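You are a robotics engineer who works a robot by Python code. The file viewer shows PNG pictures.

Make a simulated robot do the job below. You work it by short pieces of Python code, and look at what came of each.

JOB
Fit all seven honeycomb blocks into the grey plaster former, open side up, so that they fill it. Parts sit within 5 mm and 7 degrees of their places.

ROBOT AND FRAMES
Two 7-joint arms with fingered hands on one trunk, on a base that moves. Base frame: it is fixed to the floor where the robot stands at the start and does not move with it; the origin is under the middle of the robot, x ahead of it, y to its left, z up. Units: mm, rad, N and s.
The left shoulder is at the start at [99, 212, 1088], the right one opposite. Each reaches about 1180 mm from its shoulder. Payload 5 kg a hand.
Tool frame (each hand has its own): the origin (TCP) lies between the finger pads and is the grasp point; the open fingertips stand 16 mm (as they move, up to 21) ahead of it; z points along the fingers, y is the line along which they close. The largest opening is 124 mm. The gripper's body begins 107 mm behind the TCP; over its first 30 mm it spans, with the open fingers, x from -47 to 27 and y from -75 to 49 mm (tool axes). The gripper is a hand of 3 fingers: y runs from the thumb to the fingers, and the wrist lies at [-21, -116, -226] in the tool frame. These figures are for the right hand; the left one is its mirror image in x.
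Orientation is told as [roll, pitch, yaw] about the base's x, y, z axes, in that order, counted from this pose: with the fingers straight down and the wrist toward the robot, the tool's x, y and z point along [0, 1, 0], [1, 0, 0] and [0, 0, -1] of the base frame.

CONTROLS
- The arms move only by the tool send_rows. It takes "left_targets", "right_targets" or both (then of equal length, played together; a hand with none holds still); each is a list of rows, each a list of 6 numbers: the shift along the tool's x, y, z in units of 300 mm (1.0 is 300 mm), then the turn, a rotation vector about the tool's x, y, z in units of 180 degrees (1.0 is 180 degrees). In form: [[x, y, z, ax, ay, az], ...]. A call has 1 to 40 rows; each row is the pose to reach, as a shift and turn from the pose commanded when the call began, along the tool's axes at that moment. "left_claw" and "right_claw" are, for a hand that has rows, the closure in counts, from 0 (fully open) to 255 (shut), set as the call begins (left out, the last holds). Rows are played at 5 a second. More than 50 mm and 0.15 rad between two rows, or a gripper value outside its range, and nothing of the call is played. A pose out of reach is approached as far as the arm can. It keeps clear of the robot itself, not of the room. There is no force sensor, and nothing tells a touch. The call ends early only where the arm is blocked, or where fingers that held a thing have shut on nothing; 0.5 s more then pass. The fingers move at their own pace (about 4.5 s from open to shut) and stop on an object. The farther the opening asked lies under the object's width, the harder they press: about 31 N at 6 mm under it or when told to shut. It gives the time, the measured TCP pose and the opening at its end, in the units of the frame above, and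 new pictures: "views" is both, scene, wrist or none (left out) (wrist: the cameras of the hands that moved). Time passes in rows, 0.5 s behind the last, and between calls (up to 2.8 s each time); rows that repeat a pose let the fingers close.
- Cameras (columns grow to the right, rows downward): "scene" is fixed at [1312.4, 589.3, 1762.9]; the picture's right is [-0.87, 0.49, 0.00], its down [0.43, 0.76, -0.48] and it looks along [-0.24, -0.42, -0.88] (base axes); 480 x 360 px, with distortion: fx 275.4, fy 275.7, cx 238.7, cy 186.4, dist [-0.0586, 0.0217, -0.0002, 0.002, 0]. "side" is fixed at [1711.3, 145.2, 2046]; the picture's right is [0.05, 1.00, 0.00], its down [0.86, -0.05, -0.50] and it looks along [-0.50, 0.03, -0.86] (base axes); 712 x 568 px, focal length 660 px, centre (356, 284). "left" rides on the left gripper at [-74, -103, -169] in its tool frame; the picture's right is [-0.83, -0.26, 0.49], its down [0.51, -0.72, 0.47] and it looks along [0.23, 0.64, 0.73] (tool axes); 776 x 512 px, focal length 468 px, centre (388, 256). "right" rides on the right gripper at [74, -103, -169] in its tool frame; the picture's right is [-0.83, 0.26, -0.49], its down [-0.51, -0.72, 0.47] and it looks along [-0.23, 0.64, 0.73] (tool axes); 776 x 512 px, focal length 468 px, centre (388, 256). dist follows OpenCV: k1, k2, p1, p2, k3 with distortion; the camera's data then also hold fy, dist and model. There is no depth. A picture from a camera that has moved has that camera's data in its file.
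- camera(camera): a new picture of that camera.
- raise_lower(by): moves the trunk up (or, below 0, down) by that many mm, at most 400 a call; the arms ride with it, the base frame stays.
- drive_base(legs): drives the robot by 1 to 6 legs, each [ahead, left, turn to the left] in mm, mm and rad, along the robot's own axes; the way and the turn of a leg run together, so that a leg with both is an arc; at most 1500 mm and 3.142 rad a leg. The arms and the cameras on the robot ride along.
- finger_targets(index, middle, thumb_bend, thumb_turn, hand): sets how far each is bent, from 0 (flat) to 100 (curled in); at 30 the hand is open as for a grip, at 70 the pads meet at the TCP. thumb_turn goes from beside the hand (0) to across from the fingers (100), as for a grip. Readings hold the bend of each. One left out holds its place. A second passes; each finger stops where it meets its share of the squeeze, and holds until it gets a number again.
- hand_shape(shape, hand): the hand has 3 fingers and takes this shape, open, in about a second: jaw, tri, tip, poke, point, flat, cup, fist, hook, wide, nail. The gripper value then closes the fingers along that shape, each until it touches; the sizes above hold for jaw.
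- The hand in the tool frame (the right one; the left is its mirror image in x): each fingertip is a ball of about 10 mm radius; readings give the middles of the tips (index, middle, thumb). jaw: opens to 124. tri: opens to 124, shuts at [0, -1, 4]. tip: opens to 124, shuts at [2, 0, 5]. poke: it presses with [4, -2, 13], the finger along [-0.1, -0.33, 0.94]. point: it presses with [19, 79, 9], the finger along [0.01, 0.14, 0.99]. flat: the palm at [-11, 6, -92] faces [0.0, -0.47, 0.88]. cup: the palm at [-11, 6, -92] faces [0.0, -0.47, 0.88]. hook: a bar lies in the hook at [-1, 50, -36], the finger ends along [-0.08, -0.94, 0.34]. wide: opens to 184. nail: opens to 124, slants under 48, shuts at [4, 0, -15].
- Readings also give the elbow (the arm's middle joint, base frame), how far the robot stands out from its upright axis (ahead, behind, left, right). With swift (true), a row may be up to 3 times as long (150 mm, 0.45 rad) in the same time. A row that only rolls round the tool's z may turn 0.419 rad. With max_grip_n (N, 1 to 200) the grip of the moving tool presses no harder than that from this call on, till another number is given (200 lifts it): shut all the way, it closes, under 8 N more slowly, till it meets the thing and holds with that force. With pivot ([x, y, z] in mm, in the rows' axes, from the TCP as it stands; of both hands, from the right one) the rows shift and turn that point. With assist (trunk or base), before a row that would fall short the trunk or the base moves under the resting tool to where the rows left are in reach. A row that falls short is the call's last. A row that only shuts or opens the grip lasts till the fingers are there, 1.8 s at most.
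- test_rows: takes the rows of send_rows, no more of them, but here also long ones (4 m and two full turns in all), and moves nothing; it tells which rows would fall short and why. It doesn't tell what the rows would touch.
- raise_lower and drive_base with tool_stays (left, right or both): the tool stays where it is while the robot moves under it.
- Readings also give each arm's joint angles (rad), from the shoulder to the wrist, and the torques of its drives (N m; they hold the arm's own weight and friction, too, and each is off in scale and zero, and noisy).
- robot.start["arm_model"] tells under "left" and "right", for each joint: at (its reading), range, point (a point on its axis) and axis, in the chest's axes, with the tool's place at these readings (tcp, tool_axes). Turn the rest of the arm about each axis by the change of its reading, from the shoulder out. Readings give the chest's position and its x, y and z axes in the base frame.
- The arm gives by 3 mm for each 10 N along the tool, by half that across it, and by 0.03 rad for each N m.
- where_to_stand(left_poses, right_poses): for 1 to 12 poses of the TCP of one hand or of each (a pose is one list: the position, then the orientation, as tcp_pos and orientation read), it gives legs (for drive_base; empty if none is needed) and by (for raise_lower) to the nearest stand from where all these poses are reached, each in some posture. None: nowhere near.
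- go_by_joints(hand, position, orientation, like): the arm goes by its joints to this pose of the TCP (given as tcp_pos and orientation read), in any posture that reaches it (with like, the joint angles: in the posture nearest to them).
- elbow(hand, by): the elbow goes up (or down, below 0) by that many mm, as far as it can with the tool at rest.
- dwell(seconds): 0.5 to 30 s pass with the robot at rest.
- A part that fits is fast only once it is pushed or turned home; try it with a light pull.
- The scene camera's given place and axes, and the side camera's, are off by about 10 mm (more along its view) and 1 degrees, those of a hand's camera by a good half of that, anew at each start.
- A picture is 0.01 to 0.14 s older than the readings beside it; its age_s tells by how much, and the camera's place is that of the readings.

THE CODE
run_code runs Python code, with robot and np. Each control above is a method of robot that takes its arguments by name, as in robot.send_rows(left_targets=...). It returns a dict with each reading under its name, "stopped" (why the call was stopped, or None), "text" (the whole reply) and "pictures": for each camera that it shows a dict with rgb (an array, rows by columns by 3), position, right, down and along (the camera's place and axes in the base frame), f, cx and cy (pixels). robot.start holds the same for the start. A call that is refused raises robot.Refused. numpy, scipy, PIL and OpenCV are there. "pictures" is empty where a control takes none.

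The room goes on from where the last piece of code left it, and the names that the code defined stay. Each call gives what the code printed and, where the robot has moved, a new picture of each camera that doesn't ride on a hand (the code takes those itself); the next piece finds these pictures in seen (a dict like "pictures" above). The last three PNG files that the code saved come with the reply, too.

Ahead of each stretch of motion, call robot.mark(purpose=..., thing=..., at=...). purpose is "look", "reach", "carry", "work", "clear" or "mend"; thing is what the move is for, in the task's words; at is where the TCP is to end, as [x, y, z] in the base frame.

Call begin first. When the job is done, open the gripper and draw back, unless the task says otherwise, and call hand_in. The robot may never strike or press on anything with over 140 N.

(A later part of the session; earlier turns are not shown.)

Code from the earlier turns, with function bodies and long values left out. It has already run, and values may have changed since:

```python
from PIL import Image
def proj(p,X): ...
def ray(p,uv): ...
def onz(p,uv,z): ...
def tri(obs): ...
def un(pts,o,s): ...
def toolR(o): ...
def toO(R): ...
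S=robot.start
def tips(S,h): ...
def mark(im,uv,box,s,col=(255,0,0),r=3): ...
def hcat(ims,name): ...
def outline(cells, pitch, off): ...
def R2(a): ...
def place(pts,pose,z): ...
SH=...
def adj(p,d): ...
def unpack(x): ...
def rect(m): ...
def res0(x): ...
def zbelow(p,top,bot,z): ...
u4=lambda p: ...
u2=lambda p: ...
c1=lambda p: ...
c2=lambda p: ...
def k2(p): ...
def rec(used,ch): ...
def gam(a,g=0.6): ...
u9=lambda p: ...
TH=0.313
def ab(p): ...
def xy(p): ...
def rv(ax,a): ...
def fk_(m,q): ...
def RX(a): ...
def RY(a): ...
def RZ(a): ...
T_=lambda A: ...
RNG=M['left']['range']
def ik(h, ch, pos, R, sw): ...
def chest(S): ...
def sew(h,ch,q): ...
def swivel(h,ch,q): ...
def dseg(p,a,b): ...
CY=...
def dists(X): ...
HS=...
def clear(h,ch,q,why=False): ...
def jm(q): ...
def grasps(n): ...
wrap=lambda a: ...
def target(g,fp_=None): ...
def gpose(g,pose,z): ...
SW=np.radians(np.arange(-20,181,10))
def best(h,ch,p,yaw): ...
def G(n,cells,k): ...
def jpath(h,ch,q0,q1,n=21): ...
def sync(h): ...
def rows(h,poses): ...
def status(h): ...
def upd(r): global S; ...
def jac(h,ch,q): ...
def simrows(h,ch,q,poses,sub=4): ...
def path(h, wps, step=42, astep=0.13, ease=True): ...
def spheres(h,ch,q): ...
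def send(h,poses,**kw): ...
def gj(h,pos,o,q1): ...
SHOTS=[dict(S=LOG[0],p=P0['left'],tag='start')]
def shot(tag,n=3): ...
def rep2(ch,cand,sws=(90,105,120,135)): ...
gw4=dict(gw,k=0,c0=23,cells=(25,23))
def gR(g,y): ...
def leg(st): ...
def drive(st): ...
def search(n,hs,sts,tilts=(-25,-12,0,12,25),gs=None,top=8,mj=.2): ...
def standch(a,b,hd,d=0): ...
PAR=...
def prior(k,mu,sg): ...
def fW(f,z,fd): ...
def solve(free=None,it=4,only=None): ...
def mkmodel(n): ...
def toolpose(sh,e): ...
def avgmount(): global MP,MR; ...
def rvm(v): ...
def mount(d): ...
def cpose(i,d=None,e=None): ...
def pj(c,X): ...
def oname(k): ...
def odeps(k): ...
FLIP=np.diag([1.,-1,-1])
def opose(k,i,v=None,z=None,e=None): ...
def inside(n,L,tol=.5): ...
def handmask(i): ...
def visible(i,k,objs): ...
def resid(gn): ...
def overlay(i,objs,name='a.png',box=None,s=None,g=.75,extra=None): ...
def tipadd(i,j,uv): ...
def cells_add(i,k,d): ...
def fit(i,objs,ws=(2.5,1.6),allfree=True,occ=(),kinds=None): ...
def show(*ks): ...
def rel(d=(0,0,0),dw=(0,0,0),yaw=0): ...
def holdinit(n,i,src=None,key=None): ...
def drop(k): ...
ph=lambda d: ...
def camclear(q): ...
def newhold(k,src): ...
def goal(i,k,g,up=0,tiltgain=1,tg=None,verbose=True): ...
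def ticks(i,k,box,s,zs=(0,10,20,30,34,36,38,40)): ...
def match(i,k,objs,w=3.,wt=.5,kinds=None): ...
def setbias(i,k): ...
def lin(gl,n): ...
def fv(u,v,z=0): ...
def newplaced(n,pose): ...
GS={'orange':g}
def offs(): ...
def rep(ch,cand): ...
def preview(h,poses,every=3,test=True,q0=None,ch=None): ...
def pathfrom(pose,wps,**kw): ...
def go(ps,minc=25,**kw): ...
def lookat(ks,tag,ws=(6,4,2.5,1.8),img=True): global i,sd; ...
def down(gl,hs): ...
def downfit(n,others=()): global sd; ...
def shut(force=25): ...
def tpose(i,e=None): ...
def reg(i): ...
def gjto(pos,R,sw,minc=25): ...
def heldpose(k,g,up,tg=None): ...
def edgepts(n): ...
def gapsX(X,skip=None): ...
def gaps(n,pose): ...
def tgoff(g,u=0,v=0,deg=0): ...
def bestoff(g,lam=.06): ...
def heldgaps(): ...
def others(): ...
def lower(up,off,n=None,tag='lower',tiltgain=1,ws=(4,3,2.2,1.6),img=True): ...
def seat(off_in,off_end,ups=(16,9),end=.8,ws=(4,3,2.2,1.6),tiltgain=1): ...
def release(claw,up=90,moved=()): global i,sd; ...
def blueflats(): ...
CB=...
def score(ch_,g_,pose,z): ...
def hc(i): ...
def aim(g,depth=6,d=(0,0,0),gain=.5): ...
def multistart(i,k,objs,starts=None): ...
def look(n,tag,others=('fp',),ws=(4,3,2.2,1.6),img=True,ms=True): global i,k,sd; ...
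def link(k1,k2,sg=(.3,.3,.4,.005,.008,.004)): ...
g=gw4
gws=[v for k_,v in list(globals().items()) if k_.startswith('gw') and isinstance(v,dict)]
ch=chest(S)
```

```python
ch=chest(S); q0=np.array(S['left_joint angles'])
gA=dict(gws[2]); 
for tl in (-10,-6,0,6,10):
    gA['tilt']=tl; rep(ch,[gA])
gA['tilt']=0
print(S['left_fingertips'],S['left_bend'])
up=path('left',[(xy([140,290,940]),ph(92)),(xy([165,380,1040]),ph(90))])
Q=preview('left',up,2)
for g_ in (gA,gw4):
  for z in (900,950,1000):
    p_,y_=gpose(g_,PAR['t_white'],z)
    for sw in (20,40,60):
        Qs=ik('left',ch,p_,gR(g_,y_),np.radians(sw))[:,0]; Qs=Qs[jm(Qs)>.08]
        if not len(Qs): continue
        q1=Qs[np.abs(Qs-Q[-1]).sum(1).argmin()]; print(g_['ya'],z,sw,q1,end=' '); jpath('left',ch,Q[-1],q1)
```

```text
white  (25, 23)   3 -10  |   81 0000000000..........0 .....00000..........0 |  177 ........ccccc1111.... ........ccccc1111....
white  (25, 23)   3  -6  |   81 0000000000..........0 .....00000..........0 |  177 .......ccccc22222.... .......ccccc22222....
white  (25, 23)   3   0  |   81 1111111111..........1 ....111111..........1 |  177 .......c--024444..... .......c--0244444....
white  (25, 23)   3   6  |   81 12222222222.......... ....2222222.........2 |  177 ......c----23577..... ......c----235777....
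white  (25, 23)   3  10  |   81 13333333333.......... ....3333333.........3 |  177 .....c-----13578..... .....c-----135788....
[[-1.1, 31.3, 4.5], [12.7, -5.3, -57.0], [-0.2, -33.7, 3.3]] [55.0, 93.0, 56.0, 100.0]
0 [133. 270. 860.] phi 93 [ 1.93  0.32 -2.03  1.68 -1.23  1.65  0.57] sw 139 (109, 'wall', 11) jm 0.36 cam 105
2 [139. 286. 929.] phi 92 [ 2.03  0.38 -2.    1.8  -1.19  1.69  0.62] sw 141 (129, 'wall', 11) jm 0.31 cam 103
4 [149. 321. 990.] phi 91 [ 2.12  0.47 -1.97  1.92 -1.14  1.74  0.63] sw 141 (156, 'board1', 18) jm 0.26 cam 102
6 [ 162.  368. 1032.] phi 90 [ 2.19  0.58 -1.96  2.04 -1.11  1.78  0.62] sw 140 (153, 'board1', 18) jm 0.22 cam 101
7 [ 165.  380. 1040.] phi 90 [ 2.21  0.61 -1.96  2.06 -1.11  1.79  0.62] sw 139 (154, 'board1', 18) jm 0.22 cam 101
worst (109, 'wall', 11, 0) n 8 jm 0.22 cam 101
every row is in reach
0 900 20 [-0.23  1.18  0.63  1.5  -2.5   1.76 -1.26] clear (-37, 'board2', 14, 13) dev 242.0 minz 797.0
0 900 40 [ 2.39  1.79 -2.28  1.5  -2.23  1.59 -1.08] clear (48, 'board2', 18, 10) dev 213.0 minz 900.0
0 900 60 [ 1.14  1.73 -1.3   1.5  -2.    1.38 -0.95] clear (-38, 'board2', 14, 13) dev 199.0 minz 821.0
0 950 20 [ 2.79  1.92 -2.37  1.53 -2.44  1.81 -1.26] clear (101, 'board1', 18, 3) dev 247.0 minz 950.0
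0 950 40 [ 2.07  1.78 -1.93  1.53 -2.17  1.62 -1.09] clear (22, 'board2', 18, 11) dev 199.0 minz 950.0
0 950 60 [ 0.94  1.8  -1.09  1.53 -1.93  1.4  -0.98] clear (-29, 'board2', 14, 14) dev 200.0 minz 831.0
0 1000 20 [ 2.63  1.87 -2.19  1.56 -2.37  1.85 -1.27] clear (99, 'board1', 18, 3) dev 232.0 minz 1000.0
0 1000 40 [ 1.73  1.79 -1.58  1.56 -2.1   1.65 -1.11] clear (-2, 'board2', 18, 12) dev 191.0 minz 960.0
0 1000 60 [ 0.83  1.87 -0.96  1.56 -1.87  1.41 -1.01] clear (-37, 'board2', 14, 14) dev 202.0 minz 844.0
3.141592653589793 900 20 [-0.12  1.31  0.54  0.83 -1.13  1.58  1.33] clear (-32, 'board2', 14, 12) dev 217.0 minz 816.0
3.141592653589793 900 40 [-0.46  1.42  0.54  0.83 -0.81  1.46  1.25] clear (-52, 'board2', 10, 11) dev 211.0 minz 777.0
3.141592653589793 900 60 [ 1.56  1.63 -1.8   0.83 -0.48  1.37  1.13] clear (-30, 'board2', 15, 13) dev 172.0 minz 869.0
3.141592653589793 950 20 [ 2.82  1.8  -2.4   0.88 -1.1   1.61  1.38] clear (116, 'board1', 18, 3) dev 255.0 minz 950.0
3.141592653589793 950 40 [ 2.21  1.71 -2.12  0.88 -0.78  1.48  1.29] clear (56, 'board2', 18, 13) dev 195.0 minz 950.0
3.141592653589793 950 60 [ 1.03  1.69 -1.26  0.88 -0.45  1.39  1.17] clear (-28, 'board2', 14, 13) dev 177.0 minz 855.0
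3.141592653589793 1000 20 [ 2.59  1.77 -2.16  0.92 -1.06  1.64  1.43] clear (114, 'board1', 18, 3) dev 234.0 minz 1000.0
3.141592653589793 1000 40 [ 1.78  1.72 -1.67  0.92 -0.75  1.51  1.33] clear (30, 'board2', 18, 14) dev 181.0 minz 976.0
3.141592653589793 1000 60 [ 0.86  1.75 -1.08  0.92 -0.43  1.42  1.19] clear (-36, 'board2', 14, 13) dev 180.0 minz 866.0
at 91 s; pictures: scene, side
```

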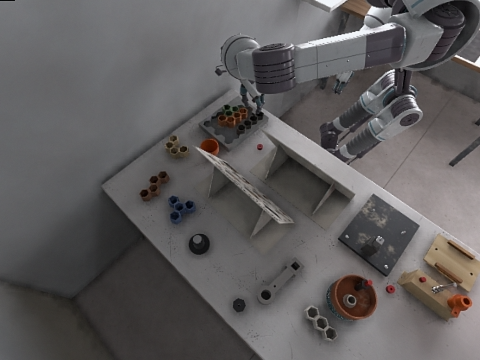

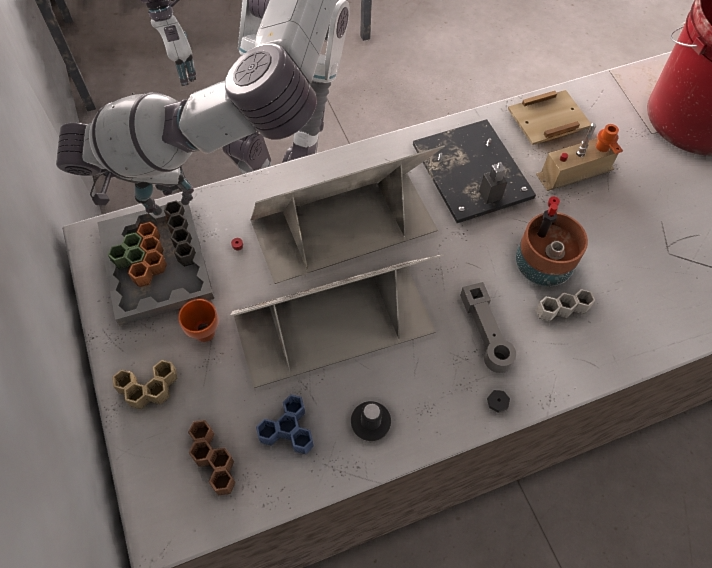

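```python
gA['tilt']=7
p_,y_=gpose(gA,PAR['t_white'],830); RA=gR(gA,y_)
ps=path('left',[(xy([140,290,940]),ph(92)),(xy([190,420,1050]),ph(90)),(xy([520,880,1040]),ph(84)),(p_+[0,0,90],RA),(p_,RA)],step=46)
Q=preview('left',ps,2)
for z in (1000,900,830,737):
    p2,_=gpose(gA,PAR['t_white'],z); Qs=ik('left',ch,p2,RA,SW)
    print(z)
    for j in range(0,len(SW)):
        for b in range(4):
            if jm(Qs[b,j])>.15 and Qs[b,j,5]>0: print('   sw',round(np.degrees(SW[j])),b,Qs[b,j],clear('left',ch,Qs[b,j],True))
```

```text
0 [133. 270. 865.] phi 93 [ 1.94  0.33 -2.03  1.69 -1.23  1.65  0.58] sw 139 (110, 'wall', 11) jm 0.35 cam 105
2 [142. 296. 952.] phi 92 [ 2.06  0.41 -1.99  1.84 -1.17  1.71  0.62] sw 141 (139, 'wall', 11) jm 0.29 cam 102
4 [ 164.  353. 1020.] phi 91 [ 2.17  0.55 -1.97  1.99 -1.12  1.77  0.62] sw 140 (148, 'board1', 18) jm 0.23 cam 101
6 [ 195.  432. 1050.] phi 90 [ 2.24  0.74 -1.98  2.15 -1.14  1.82  0.58] sw 131 (138, 'board1', 18) jm 0.18 cam 102
8 [ 239.  512. 1050.] phi 89 [ 2.29  0.95 -2.04  2.25 -1.24  1.89  0.47] sw 110 (113, 'board1', 18) jm 0.12 cam 105
10 [ 290.  588. 1049.] phi 88 [ 2.33  1.18 -2.09  2.29 -1.38  1.98  0.29] sw 85 (97, 'board1', 18) jm 0.03 cam 108
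12 [ 346.  661. 1048.] phi 87 [ 2.66  1.34 -2.43  2.27 -1.53  2.    0.05] sw 67 (104, 'board1', 18) jm 0.01 cam 111
14 [ 404.  732. 1046.] phi 86 [ 3.13  1.43 -2.91  2.18 -1.67  2.   -0.19] sw 57 (134, 'board1', 18) jm -0.35 cam 111
16 [ 461.  803. 1044.] phi 85 [ 3.13  1.51 -2.91  2.   -1.84  2.   -0.44] sw 49 (93, 'board2', 18) jm -0.35 cam 111
18 [ 517.  876. 1040.] phi 84 [ 3.13  1.63 -2.85  1.78 -2.07  2.   -0.75] sw 38 (85, 'board2', 19) jm -0.28 cam 111
20 [ 569.  947. 1017.] phi 83 [ 1.73  1.78 -1.52  1.77 -2.05  1.83 -0.93] sw 39 (171, 'board2', 19) jm 0.18 cam 111
22 [ 614. 1010.  968.] phi 82 [ 1.68  1.74 -1.59  1.54 -2.05  1.68 -1.1 ] sw 44 (181, 'stick', 18) jm 0.33 cam 111
24 [ 630. 1031.  885.] phi 82 [ 1.62  1.66 -1.71  1.4  -2.01  1.51 -1.09] sw 55 (110, 'pot', 18) jm 0.50 cam 111
26 [ 630. 1031.  830.] phi 82 [ 1.56  1.6  -1.78  1.34 -1.98  1.4  -1.05] sw 62 (63, 'pot', 18) jm 0.61 cam 111
worst (63, 'pot', 18, 26) n 27 jm -0.35 cam 101
left hand would fall short: row 14, 15, 16, 17, 18, 19, 20, 21, 22, 23, 24, 25, 26, 27 (row 14: joint 3, 6 at its end (1 is at the shoulder); short by 20.0 mm and 0.0 rad; another posture of the arm reaches the last pose; with assist the robot looks for a place from which the rows are in reach)
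1000
   sw 30 1 [-0.81  1.38  1.11  1.47 -2.2   1.83 -1.28] (216, 'stick', 18, 0)
   sw 30 3 [ 2.33  1.76 -2.03  1.47 -2.2   1.83 -1.28] (216, 'stick', 18, 0)
   sw 40 3 [ 1.71  1.74 -1.55  1.47 -2.06  1.73 -1.21] (216, 'stick', 18, 0)
   sw 50 3 [ 1.1   1.77 -1.08  1.47 -1.93  1.62 -1.16] (216, 'stick', 18, 0)
   sw 60 3 [ 0.69  1.83 -0.82  1.47 -1.81  1.5  -1.12] (216, 'stick', 18, 0)
   sw 70 3 [ 0.43  1.92 -0.7   1.47 -1.69  1.38 -1.1 ] (216, 'stick', 18, 0)
   sw 80 3 [ 0.25  2.   -0.66  1.47 -1.56  1.26 -1.09] (216, 'stick', 18, 0)
   sw 90 3 [ 0.1   2.09 -0.66  1.47 -1.43  1.14 -1.1 ] (216, 'stick', 18, 0)
   sw 100 3 [-0.04  2.18 -0.69  1.47 -1.29  1.02 -1.13] (216, 'stick', 18, 0)
   sw 110 3 [-0.16  2.27 -0.72  1.47 -1.14  0.91 -1.18] (216, 'stick', 18, 0)
   sw 120 3 [-0.27  2.35 -0.77  1.47 -0.96  0.8  -1.26] (216, 'stick', 18, 0)
   sw 130 1 [ 2.76  0.71  2.31  1.47 -0.75  0.71 -1.38] (216, 'stick', 18, 0)
   sw 140 1 [ 2.65  0.64  2.25  1.47 -0.5   0.64 -1.54] (216, 'stick', 18, 0)
   sw 150 1 [ 2.54  0.57  2.17  1.47 -0.21  0.59 -1.73] (216, 'stick', 18, 0)
   sw 160 1 [ 2.43  0.51  2.1   1.47  0.09  0.59 -1.95] (216, 'stick', 18, 0)
   sw 170 1 [ 2.32  0.46  2.02  1.47  0.39  0.62 -2.16] (216, 'stick', 18, 0)
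   sw 180 1 [ 2.2   0.42  1.93  1.47  0.65  0.68 -2.34] (216, 'stick', 18, 0)
900
   sw 20 1 [-0.11  1.21  0.52  1.41 -2.48  1.84 -1.35] (124, 'pot', 18, 0)
   sw 30 1 [-0.29  1.31  0.56  1.41 -2.33  1.76 -1.26] (124, 'pot', 18, 0)
   sw 40 1 [-0.58  1.4   0.71  1.41 -2.19  1.67 -1.18] (124, 'pot', 18, 0)
   sw 50 3 [ 1.92  1.68 -1.94  1.41 -2.05  1.57 -1.12] (124, 'pot', 18, 0)
   sw 60 3 [ 0.92  1.69 -1.08  1.41 -1.93  1.46 -1.08] (124, 'pot', 18, 0)
   sw 70 3 [ 0.37  1.76 -0.67  1.41 -1.8   1.35 -1.04] (124, 'pot', 18, 0)
   sw 80 3 [ 0.1   1.85 -0.55  1.41 -1.68  1.23 -1.02] (124, 'pot', 18, 0)
   sw 90 3 [-0.07  1.94 -0.52  1.41 -1.55  1.11 -1.01] (124, 'pot', 18, 0)
   sw 100 3 [-0.21  2.04 -0.53  1.41 -1.42  1.   -1.03] (124, 'pot', 18, 0)
   sw 110 3 [-0.32  2.13 -0.57  1.41 -1.27  0.88 -1.06] (124, 'pot', 18, 0)
   sw 120 3 [-0.43  2.22 -0.62  1.41 -1.1   0.77 -1.12] (124, 'pot', 18, 0)
   sw 130 3 [-0.53  2.31 -0.68  1.41 -0.9   0.68 -1.21] (124, 'pot', 18, 0)
   sw 140 1 [ 2.51  0.75  2.4   1.41 -0.66  0.59 -1.36] (124, 'pot', 18, 0)
   sw 140 3 [-0.63  2.39 -0.74  1.41 -0.66  0.59 -1.36] (124, 'pot', 18, 0)
   sw 150 1 [ 2.41  0.67  2.33  1.41 -0.36  0.54 -1.55] (124, 'pot', 18, 0)
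   sw 160 1 [ 2.31  0.6   2.25  1.41 -0.04  0.51 -1.78] (124, 'pot', 18, 0)
   sw 170 1 [ 2.21  0.54  2.17  1.41  0.3   0.53 -2.01] (124, 'pot', 18, 0)
   sw 180 1 [ 2.1   0.48  2.09  1.41  0.6   0.58 -2.21] (124, 'pot', 18, 0)
830
   sw 10 1 [ 0.11  1.05  0.43  1.34 -2.71  1.81 -1.44] (63, 'pot', 18, 0)
   sw 20 1 [ 0.02  1.14  0.37  1.34 -2.55  1.76 -1.34] (63, 'pot', 18, 0)
   sw 30 1 [-0.07  1.24  0.32  1.34 -2.4   1.69 -1.25] (63, 'pot', 18, 0)
   sw 40 1 [-0.18  1.34  0.28  1.34 -2.26  1.61 -1.18] (63, 'pot', 18, 0)
   sw 50 1 [-0.35  1.44  0.31  1.34 -2.13  1.52 -1.11] (63, 'pot', 18, 0)
   sw 60 3 [ 2.11  1.61 -2.3   1.34 -2.    1.42 -1.06] (63, 'pot', 18, 0)
   sw 70 3 [ 0.08  1.65 -0.41  1.34 -1.88  1.32 -1.02] (63, 'pot', 18, 0)
   sw 80 3 [-0.19  1.75 -0.28  1.34 -1.75  1.21 -0.99] (63, 'pot', 18, 0)
   sw 90 3 [-0.32  1.85 -0.29  1.34 -1.62  1.1  -0.97] (63, 'pot', 18, 0)
   sw 100 3 [-0.42  1.95 -0.34  1.34 -1.49  0.98 -0.98] (63, 'pot', 18, 0)
   sw 110 3 [-0.51  2.05 -0.4   1.34 -1.34  0.87 -1.  ] (63, 'pot', 18, 0)
   sw 120 3 [-0.6   2.14 -0.46  1.34 -1.17  0.77 -1.05] (63, 'pot', 18, 0)
   sw 130 3 [-0.68  2.23 -0.53  1.34 -0.98  0.67 -1.13] (63, 'pot', 18, 0)
   sw 140 3 [-0.77  2.32 -0.61  1.34 -0.74  0.58 -1.25] (63, 'pot', 18, 0)
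   sw 150 3 [-0.86  2.4  -0.69  1.34 -0.46  0.52 -1.43] (63, 'pot', 18, 0)
   sw 160 1 [ 2.2   0.66  2.37  1.34 -0.13  0.49 -1.65] (63, 'pot', 18, 0)
   sw 170 1 [ 2.1   0.59  2.29  1.34  0.22  0.49 -1.89] (63, 'pot', 18, 0)
   sw 180 1 [ 2.01  0.53  2.2   1.34  0.54  0.53 -2.1 ] (63, 'pot', 18, 0)
737
   sw 20 1 [ 0.17  1.06  0.2   1.19 -2.64  1.64 -1.34] (26, 'pot', 15, 0)
   sw 30 1 [ 0.14  1.15  0.08  1.19 -2.49  1.58 -1.25] (26, 'pot', 15, 0)
   sw 40 1 [ 0.14  1.24 -0.07  1.19 -2.35  1.51 -1.18] (26, 'pot', 15, 0)
   sw 50 1 [ 0.2   1.34 -0.27  1.19 -2.22  1.44 -1.11] (26, 'pot', 15, 0)
   sw 60 1 [ 0.41  1.42 -0.63  1.19 -2.08  1.35 -1.05] (26, 'pot', 15, 0)
   sw 70 1 [ 1.08  1.47 -1.44  1.19 -1.95  1.26 -1.01] (26, 'pot', 15, 0)
   sw 80 1 [ 1.87  1.44 -2.37  1.19 -1.82  1.16 -0.97] (26, 'pot', 15, 0)
   sw 90 3 [-0.98  1.78  0.34  1.19 -1.69  1.06 -0.95] (26, 'pot', 15, 0)
   sw 100 3 [-0.9   1.88  0.11  1.19 -1.55  0.96 -0.95] (26, 'pot', 15, 0)
   sw 110 3 [-0.89  1.97 -0.04  1.19 -1.4   0.86 -0.96] (26, 'pot', 15, 0)
   sw 120 3 [-0.92  2.06 -0.17  1.19 -1.24  0.76 -0.99] (26, 'pot', 15, 0)
   sw 130 3 [-0.96  2.16 -0.28  1.19 -1.05  0.67 -1.06] (26, 'pot', 15, 0)
   sw 180 1 [ 1.85  0.59  2.35  1.19  0.42  0.5  -1.93] (26, 'pot', 15, 0)
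at 91 s; pictures: scene, side
```

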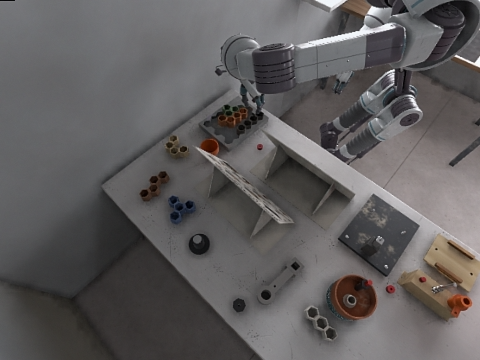

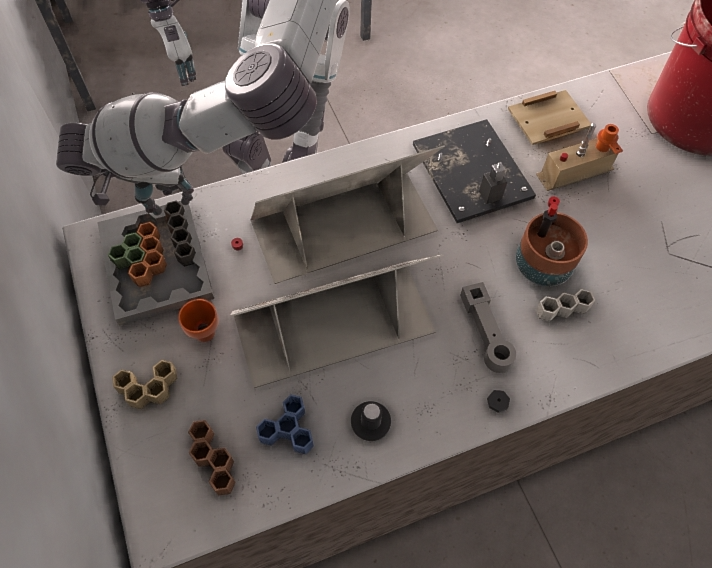

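```python
def jq(ch,q0,q1,n=25):
    Q=q0+(q1-q0)*np.linspace(0,1,n)[:,None]; _,E,W,Pt,Rt=sew('left',ch,Q)
    return clear('left',ch,Q).min(),dseg(Pt,Pt[0],Pt[-1]).max(),min(Pt[0,2],Pt[-1,2])-Pt[:,2].min(),np.degrees(np.arccos(-Rt[:,2,2])).max(),camclear(Q).min()
res=[]
pk,_=gpose(gA,PAR['t_white'],737)
for sa in [(165,380,1040),(200,360,1060),(260,380,1070),(260,330,1080),(330,420,1080),(330,380,1120),(240,480,1070)]:
    up=path('left',[(xy([145,280,940]),ph(92)),(xy(sa),ph(90))]); qs=simrows('left',ch,q0,up)[-1]
    if jm(qs)<.1: print('skip',sa,qs); continue
    for z in (900,950,1000,1050):
      for db in (0,-50):
        p2=xy(ab(pk)+[0,db,z-737]); Qs=ik('left',ch,p2,RA,SW)
        for b in (1,3):
            for j in range(len(SW)):
                q1=Qs[b,j]
                if jm(q1)<.1: continue
                r_=jq(ch,qs,q1)
                if r_[0]>55 and r_[1]<195 and r_[2]<35:
                    dn=pathfrom((p2,RA),[(pk+[0,0,90],RA),(pk,RA)]); Qd=simrows('left',ch,q1,dn)
                    res.append((sa,z,db,round(np.degrees(SW[j])),b,np.round(r_),q1,Qd[-1],round(jm(Qd).min(),2),round(clear('left',ch,Qd).min())))
for r_ in res:
    if r_[-2]>.1: print(*r_)
```

```text
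skip (260, 330, 1080) [ 2.24  0.6  -1.95  1.82 -1.14  1.92  0.39]
skip (330, 420, 1080) [ 2.29  0.82 -2.01  1.9  -1.24  1.96  0.26]
skip (330, 380, 1120) [ 2.31  0.74 -1.96  1.81 -1.19  2.01  0.25]
(200, 360, 1060) 1050 0 30 3 [ 74. 187.  18.  16. 104.] [ 1.95  1.75 -1.63  1.48 -2.14  1.85 -1.29] [ 1.64  1.46 -2.08  1.19 -1.87  1.2  -0.99] 0.2 26
(260, 380, 1070) 950 0 40 3 [ 55. 161.   0.  12. 107.] [ 2.15  1.73 -2.    1.45 -2.13  1.7  -1.19] [ 1.86  1.44 -2.36  1.19 -1.83  1.17 -0.98] 0.21 26
(260, 380, 1070) 1050 0 30 3 [ 79. 159.  17.  14. 107.] [ 1.95  1.75 -1.63  1.48 -2.14  1.85 -1.29] [ 1.64  1.46 -2.08  1.19 -1.87  1.2  -0.99] 0.2 26
(240, 480, 1070) 1050 0 30 3 [ 76. 162.  17.  14. 105.] [ 1.95  1.75 -1.63  1.48 -2.14  1.85 -1.29] [ 1.64  1.46 -2.08  1.19 -1.87  1.2  -0.99] 0.2 26
at 91 s; pictures: none, as the robot has not moved
```

```python
up=path('left',[(xy([145,280,940]),ph(92)),(xy([240,400,1070]),ph(90))]); Qu=preview('left',up,3); qs=Qu[-1]
for z in (980,1010,1040):
  for sw in (28,32,36):
    p2=np.r_[pk[:2],z]; q1=ik('left',ch,p2,RA,np.radians(sw))[3,0]
    s_='%d %d %s %s'%(z,sw,q1,np.round(jq(ch,qs,q1)))
    for sw2 in (35,45):
        q2=ik('left',ch,np.r_[pk[:2],840],RA,np.radians(sw2))[1,0]; s_+=' | %s'%np.round(jq(ch,q1,q2))
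    print(s_)
```

```text
0 [133. 269. 862.] phi 93 [ 1.93  0.32 -2.03  1.68 -1.23  1.65  0.57] sw 139 (108, 'wall', 11) jm 0.36 cam 105
3 [157. 293. 975.] phi 92 [ 2.09  0.43 -1.97  1.83 -1.15  1.75  0.59] sw 141 (137, 'wall', 11) jm 0.26 cam 103
6 [ 213.  365. 1051.] phi 90 [ 2.22  0.63 -1.97  1.97 -1.13  1.84  0.51] sw 135 (131, 'board1', 18) jm 0.16 cam 104
8 [ 240.  400. 1070.] phi 90 [ 2.26  0.72 -1.97  2.01 -1.15  1.89  0.47] sw 128 (131, 'board1', 18) jm 0.12 cam 105
worst (108, 'wall', 11, 0) n 9 jm 0.12 cam 103
every row is in reach
980 28 [ 2.55  1.79 -2.23  1.46 -2.26  1.83 -1.29] [118. 187.   0.  12. 105.] | [ 71. 144.   0.   9. 112.] | [ 71. 109.   0.   8. 112.]
980 32 [ 2.37  1.76 -2.1   1.46 -2.2   1.8  -1.26] [ 98. 177.   0.  12. 105.] | [ 71. 142.   0.   7. 112.] | [ 71. 108.   0.   7. 112.]
980 36 [ 2.14  1.74 -1.93  1.46 -2.14  1.76 -1.23] [ 67. 168.   0.  13. 105.] | [ 71. 139.   0.   7. 112.] | [ 71. 106.   0.   7. 112.]
1010 28 [ 2.37  1.77 -2.03  1.47 -2.22  1.85 -1.29] [114. 178.   0.  12. 105.] | [ 71. 143.   0.   7. 112.] | [ 71. 111.   0.   7. 112.]
1010 32 [ 2.14  1.75 -1.87  1.47 -2.16  1.81 -1.26] [ 83. 170.   0.  13. 105.] | [ 71. 140.   0.   7. 112.] | [ 71. 109.   0.   7. 112.]
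1010 36 [ 1.89  1.74 -1.67  1.47 -2.11  1.77 -1.24] [ 48. 164.  14.  15. 105.] | [ 71. 135.   0.   7. 112.] | [ 71. 106.   0.   7. 112.]
1040 28 [ 2.15  1.76 -1.81  1.48 -2.18  1.87 -1.3 ] [100. 172.   0.  13. 105.] | [ 71. 142.   0.   7. 112.] | [ 71. 112.   0.   7. 112.]
1040 32 [ 1.9   1.75 -1.62  1.48 -2.12  1.83 -1.27] [ 66. 165.  19.  15. 105.] | [ 71. 136.   0.   7. 112.] | [ 71. 109.   0.   7. 112.]
1040 36 [ 1.65  1.75 -1.42  1.48 -2.07  1.79 -1.25] [ 32. 163.  51.  18. 105.] | [ 71. 130.   0.   7. 112.] | [ 71. 106.   0.   7. 112.]
at 91 s; pictures: scene, side
```

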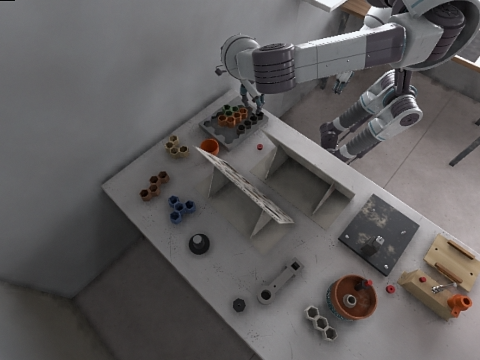

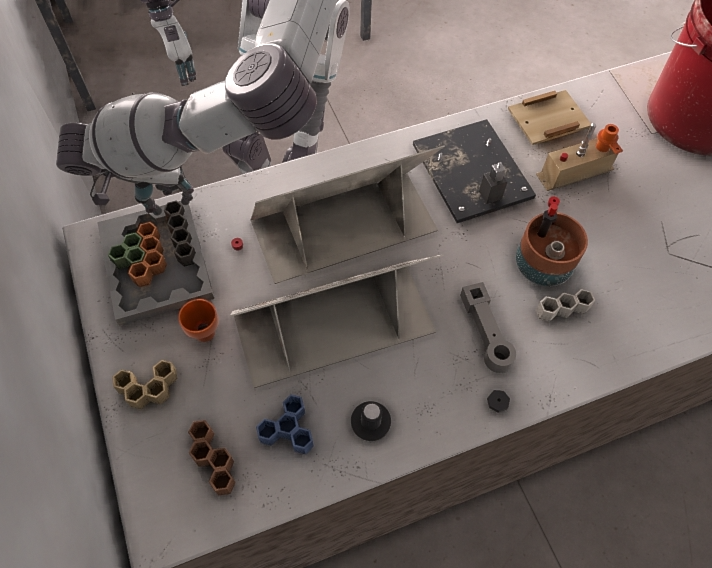

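```python
def holdinit(n,i,src=None,key=None):
    k=key or 'h_'+n; t,R=tpose(i); to,Ro=opose(src or 't_'+n,i); Rl=R.T@Ro@FLIP
    ax=np.cross([0,0,1.],Rl[:,2]); s_=np.linalg.norm(ax); ax=ax/max(s_,1e-9)*np.arcsin(min(1,s_)); Ry=rvm(-ax)@Rl
    PAR[k]=np.r_[R.T@(to-t),ax[:2],np.arctan2(Ry[1,0],Ry[0,0])]; prior(k,PAR[k],[5,5,5,.1,.1,.2]); return k
print(FLIP)
g=gA; GS['white']=g
robot.mark(purpose='reach',thing='white honeycomb block',at=pk.tolist())
go(up,left_claw=141)
p2=np.r_[pk[:2],1010]; q1=ik('left',chest(S),p2,RA,np.radians(28))[3,0]; r_=jq(chest(S),np.array(S['left_joint angles']),q1); print(r_)
assert r_[0]>80 and r_[1]<198
r=gj('left',p2,toO(RA),q1); assert not r['stopped']
p3=np.r_[pk[:2],840]; q2=ik('left',chest(S),p3,RA,np.radians(42))[1,0]; r_=jq(chest(S),np.array(S['left_joint angles']),q2); print(r_)
assert r_[0]>55 and r_[1]<190
r=gj('left',p3,toO(RA),q2); assert not r['stopped']
lookat(['t_white'],'white hover',(8,6,4,2.5,1.8))
```

```text
[[ 1.  0.  0.]
 [ 0. -1.  0.]
 [ 0.  0. -1.]]
t 93.5 stop None tcp [ 861.8  -44.4 1069.3] ab [ 238.  401. 1069.] o [0.002, 0.0, 1.884] err [-2.37  0.13 -0.7 ] gap 52.7
  q [ 2.31  0.71 -2.04  2.02 -1.12  1.84  0.45] sw 131 elbow [ 372.  678. 1423.] chest [-254.  613. 1309.] pitch 0.369 (133, 'board1', 18, 0)
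(np.float64(115.40155445918663), np.float64(182.0884267923978), np.float64(0.0), np.float64(12.42945757184072), np.float64(106.40718110500798))
t 97.5 stop None tcp [1040.4  676.2 1009.7] ab [ 630. 1031. 1010.] o [0.119, 0.002, 1.736] err [-0.    0.06 -0.3 ] gap 52.7
  q [ 2.22  1.76 -1.92  1.48 -2.18  1.83 -1.27] sw 31 elbow [ 222. 1112. 1276.] chest [-255.  613. 1309.] pitch 0.368 (223, 'stick', 18, 0)
(np.float64(71.16214114832647), np.float64(119.02413695567212), np.float64(0.0), np.float64(6.999999999999868), np.float64(111.55424148529416))
t 106.3 stop None tcp [1039.3  678.1  842. ] ab [ 629. 1034.  842.] o [0.116, 0.0, 1.739] err [-1.1   1.96  2.  ] gap 52.7
  q [-0.29  1.37  0.35  1.35 -2.22  1.59 -1.16] sw 43 elbow [ 235. 1088. 1214.] chest [-255.  613. 1309.] pitch 0.368 (71, 'pot', 18, 0)
shot 31 white hover
  31 t_white 195 mad 0.18 inl 0.99 [1048.1233, 635.7035, 1.7438] [0.51 0.48]
at 106 s; pictures: scene, side, hand.png, a.png
```

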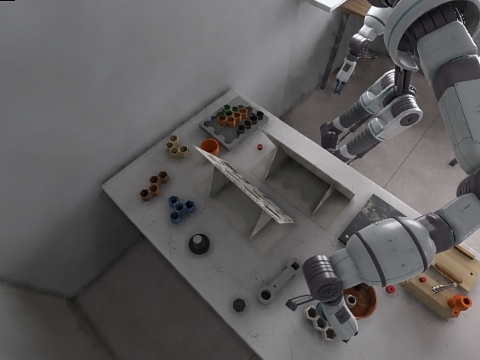

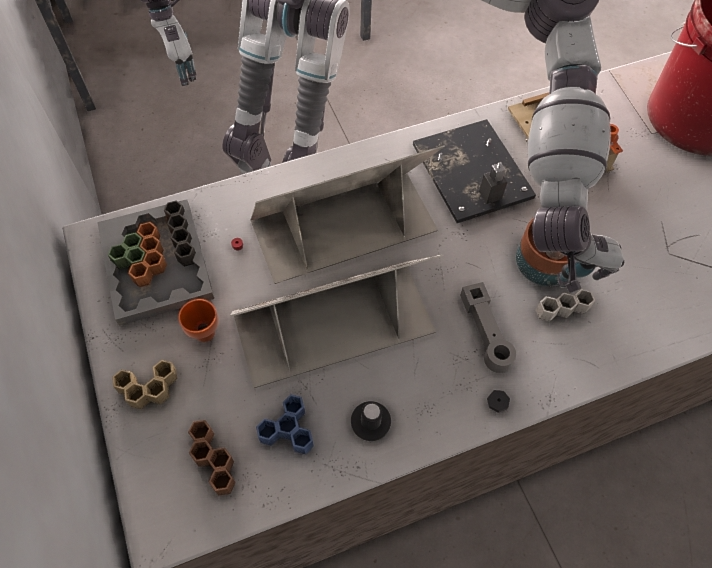

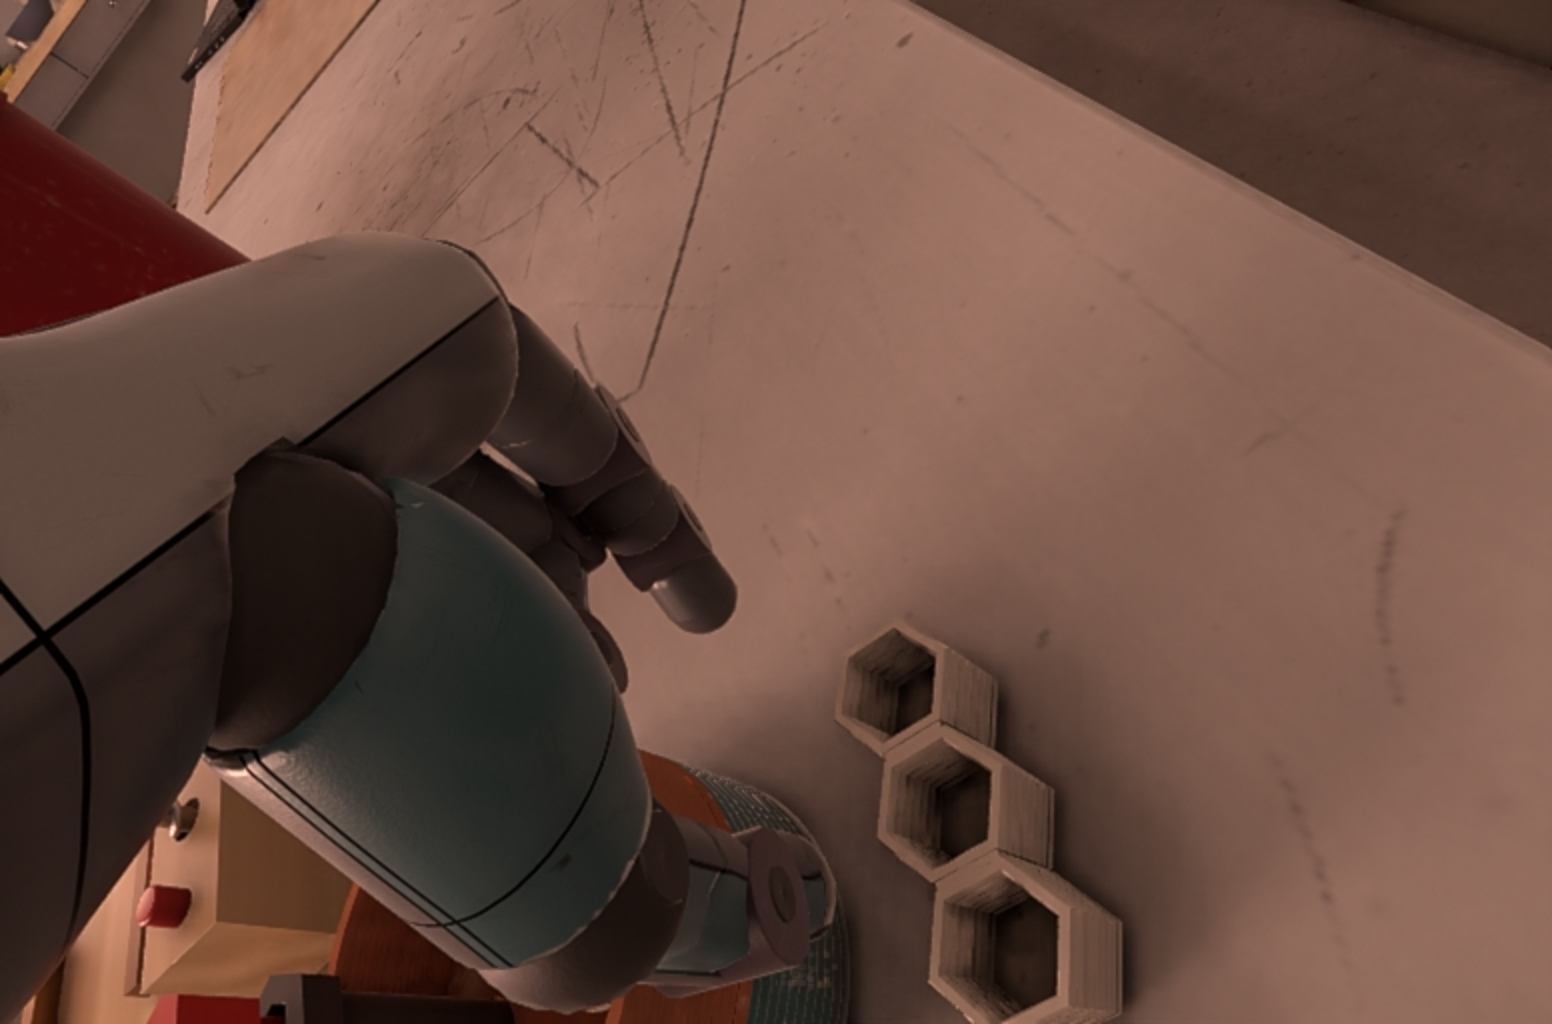

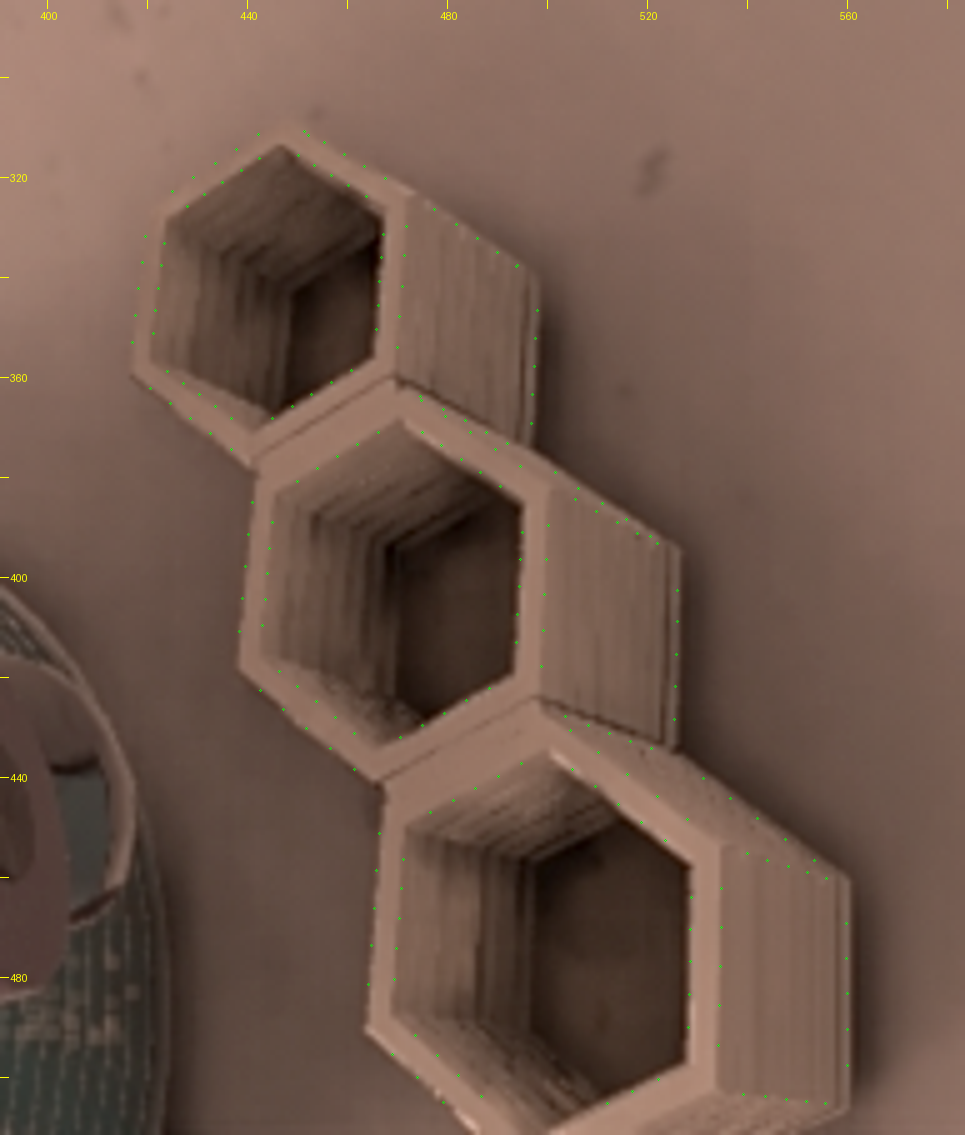

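```python
print(S['left_fingertips'])
gl=aim(g,4.8,d=(.7,0,0)); ps=down(gl,[85,58,36,24]); preview('left',ps,1)
go(ps,minc=12)
lookat(['t_white'],'white low',(5,3,2.5,1.8)); gl=aim(g,4.8,d=(.7,0,0))
```

```text
[[-0.6, 37.6, 5.1], [12.7, -5.3, -57.0], [0.0, -38.5, 3.8]]
grasp point in tool [-11.99   0.19 103.05] cmd-true [ 0.81 -1.04 -0.94]
0 [ 629. 1032.  822.] phi 82 [-0.21  1.41  0.2   1.32 -2.17  1.54 -1.13] sw 47 (57, 'pot', 18) jm 0.47 cam 111
1 [ 629. 1032.  795.] phi 82 [-0.05  1.39  0.01  1.28 -2.18  1.51 -1.12] sw 49 (39, 'pot', 18) jm 0.50 cam 111
2 [ 629. 1032.  773.] phi 82 [ 0.05  1.34 -0.06  1.25 -2.23  1.51 -1.13] sw 46 (31, 'pot', 18) jm 0.50 cam 111
3 [ 629. 1032.  761.] phi 82 [ 0.1   1.32 -0.09  1.23 -2.26  1.5  -1.14] sw 45 (30, 'pot', 18) jm 0.50 cam 111
worst (30, 'pot', 18, 3) n 4 jm 0.47 cam 111
every row is in reach
t 107.6 stop None tcp [1039.4  676.3  760.4] ab [ 629. 1032.  760.] o [0.128, -0.006, 1.744] err [-0.35 -0.49 -0.33] gap 52.7
  q [ 0.09  1.33 -0.1   1.23 -2.25  1.5  -1.13] sw 46 elbow [ 247. 1065. 1175.] chest [-254.  613. 1309.] pitch 0.369 (28, 'pot', 18, 0)
shot 32 white low
  32 t_white 162 mad 0.27 inl 0.91 [1048.5675, 635.1373, 1.7435] [0.41 0.38]
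grasp point in tool [-3.78 -0.05 23.6 ] cmd-true [ 0.68  0.25 -0.26]
at 108 s; pictures: scene, side, hand.png, a.png
```

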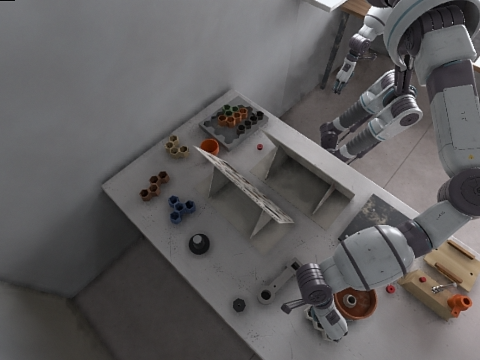

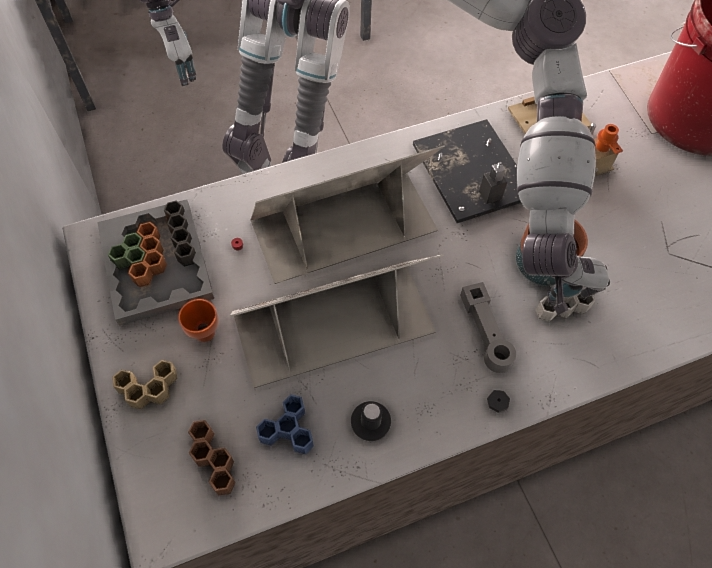

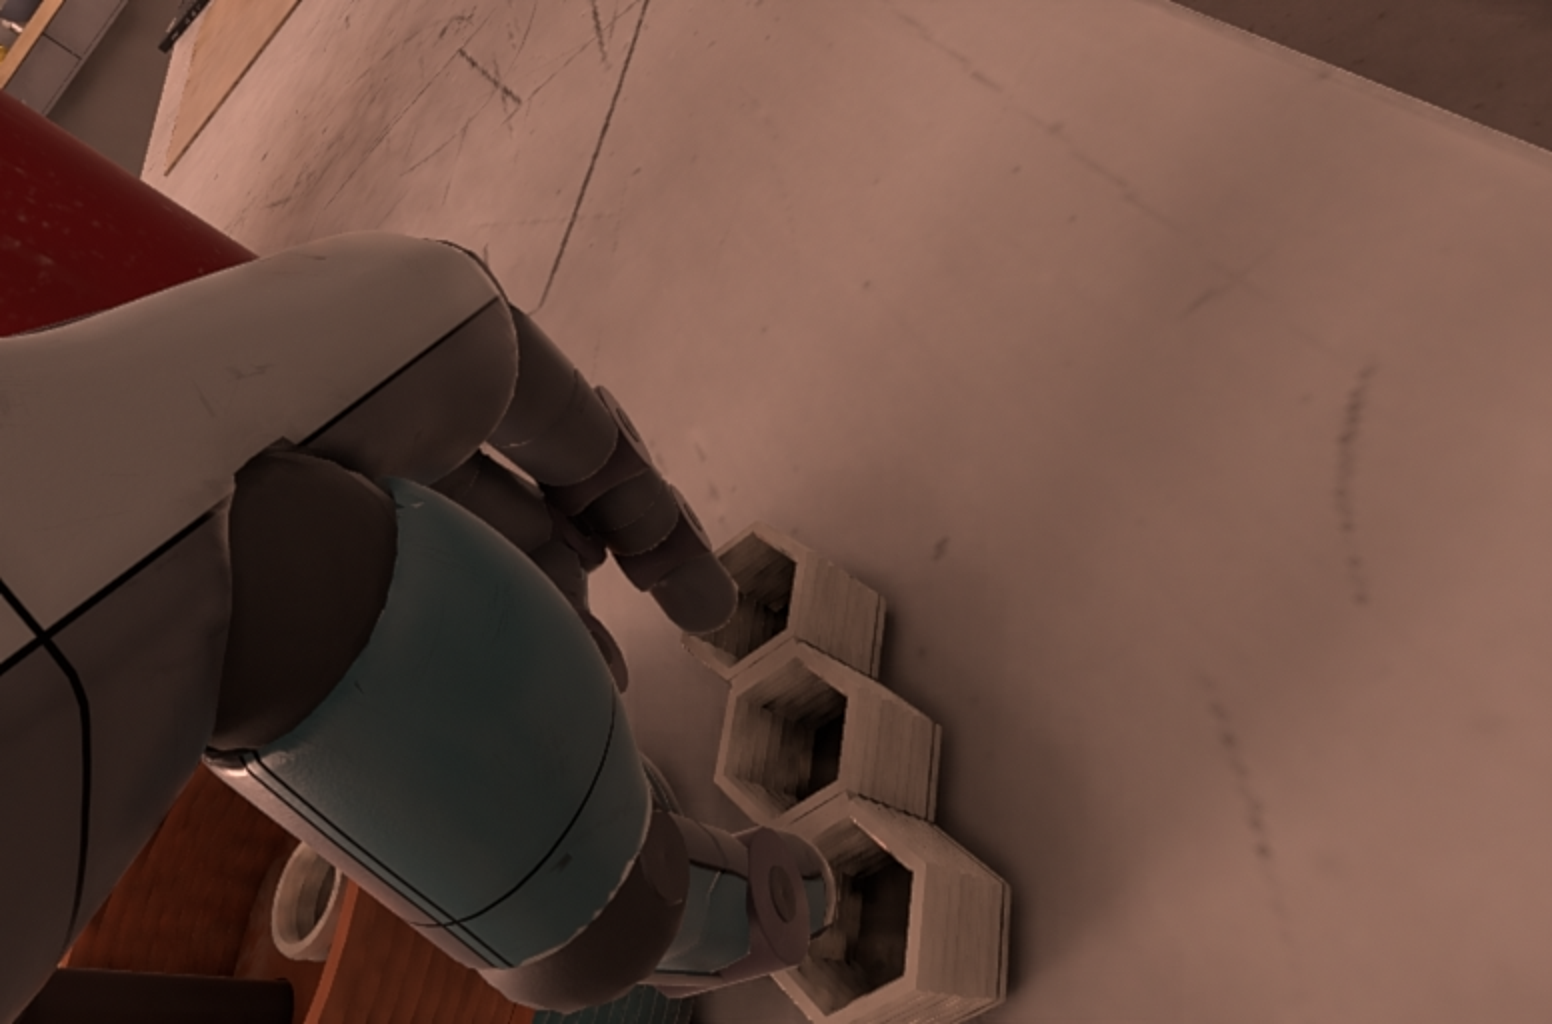

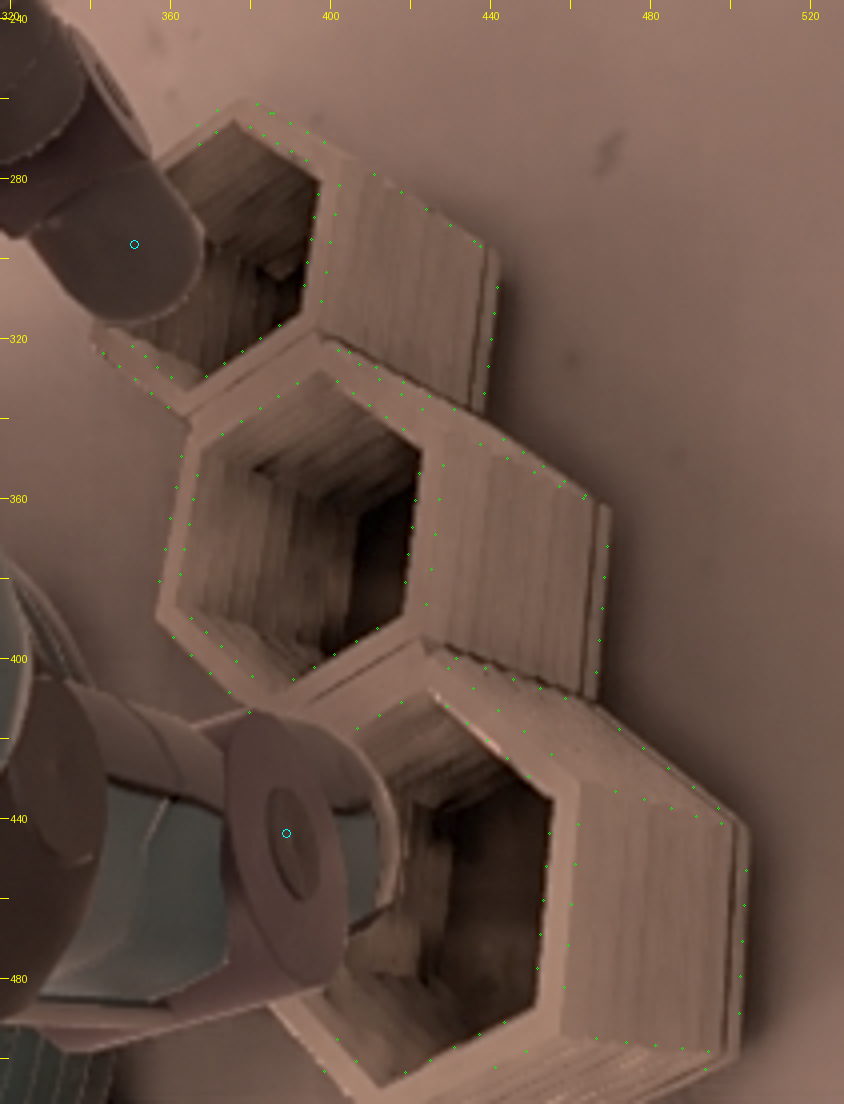

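```python
ps=down(gl,[14,5,0]); go(ps,minc=12)
shot('white down'); i=len(SHOTS)-1; kk=downfit('white'); print(S['left_fingertips'],S['left_joint torques'], PAR['h_white_0'])
```

```text
t 108.6 stop None tcp [1039.   676.1  735.5] ab [ 628. 1032.  736.] o [0.121, 0.001, 1.744] err [-1.14 -0.77 -1.47] gap 52.7
  q [ 0.15  1.28 -0.14  1.2  -2.29  1.48 -1.14] sw 45 elbow [ 245. 1060. 1153.] chest [-255.  613. 1309.] pitch 0.369 (24, 'pot', 15, 0)
shot 33 white down
  33 t_white_d33 147 mad 0.30 inl 0.92 [1049.4396, 634.751, 1.7439] [0.63 0.57]
grasp point (top) in tool [-2.21 -0.03 -5.64] moved [ 0.89 -0.4   0.  ]
[[-0.6, 37.6, 5.1], [12.7, -5.3, -57.0], [0.0, -38.5, 3.8]] [10.24, 42.88, 11.46, -2.14, -1.47, 0.01, 0.19] [ -2.19 -42.03  -5.59  -0.    -0.12   1.57]
at 109 s; pictures: scene, side, hand.png, b.png
```

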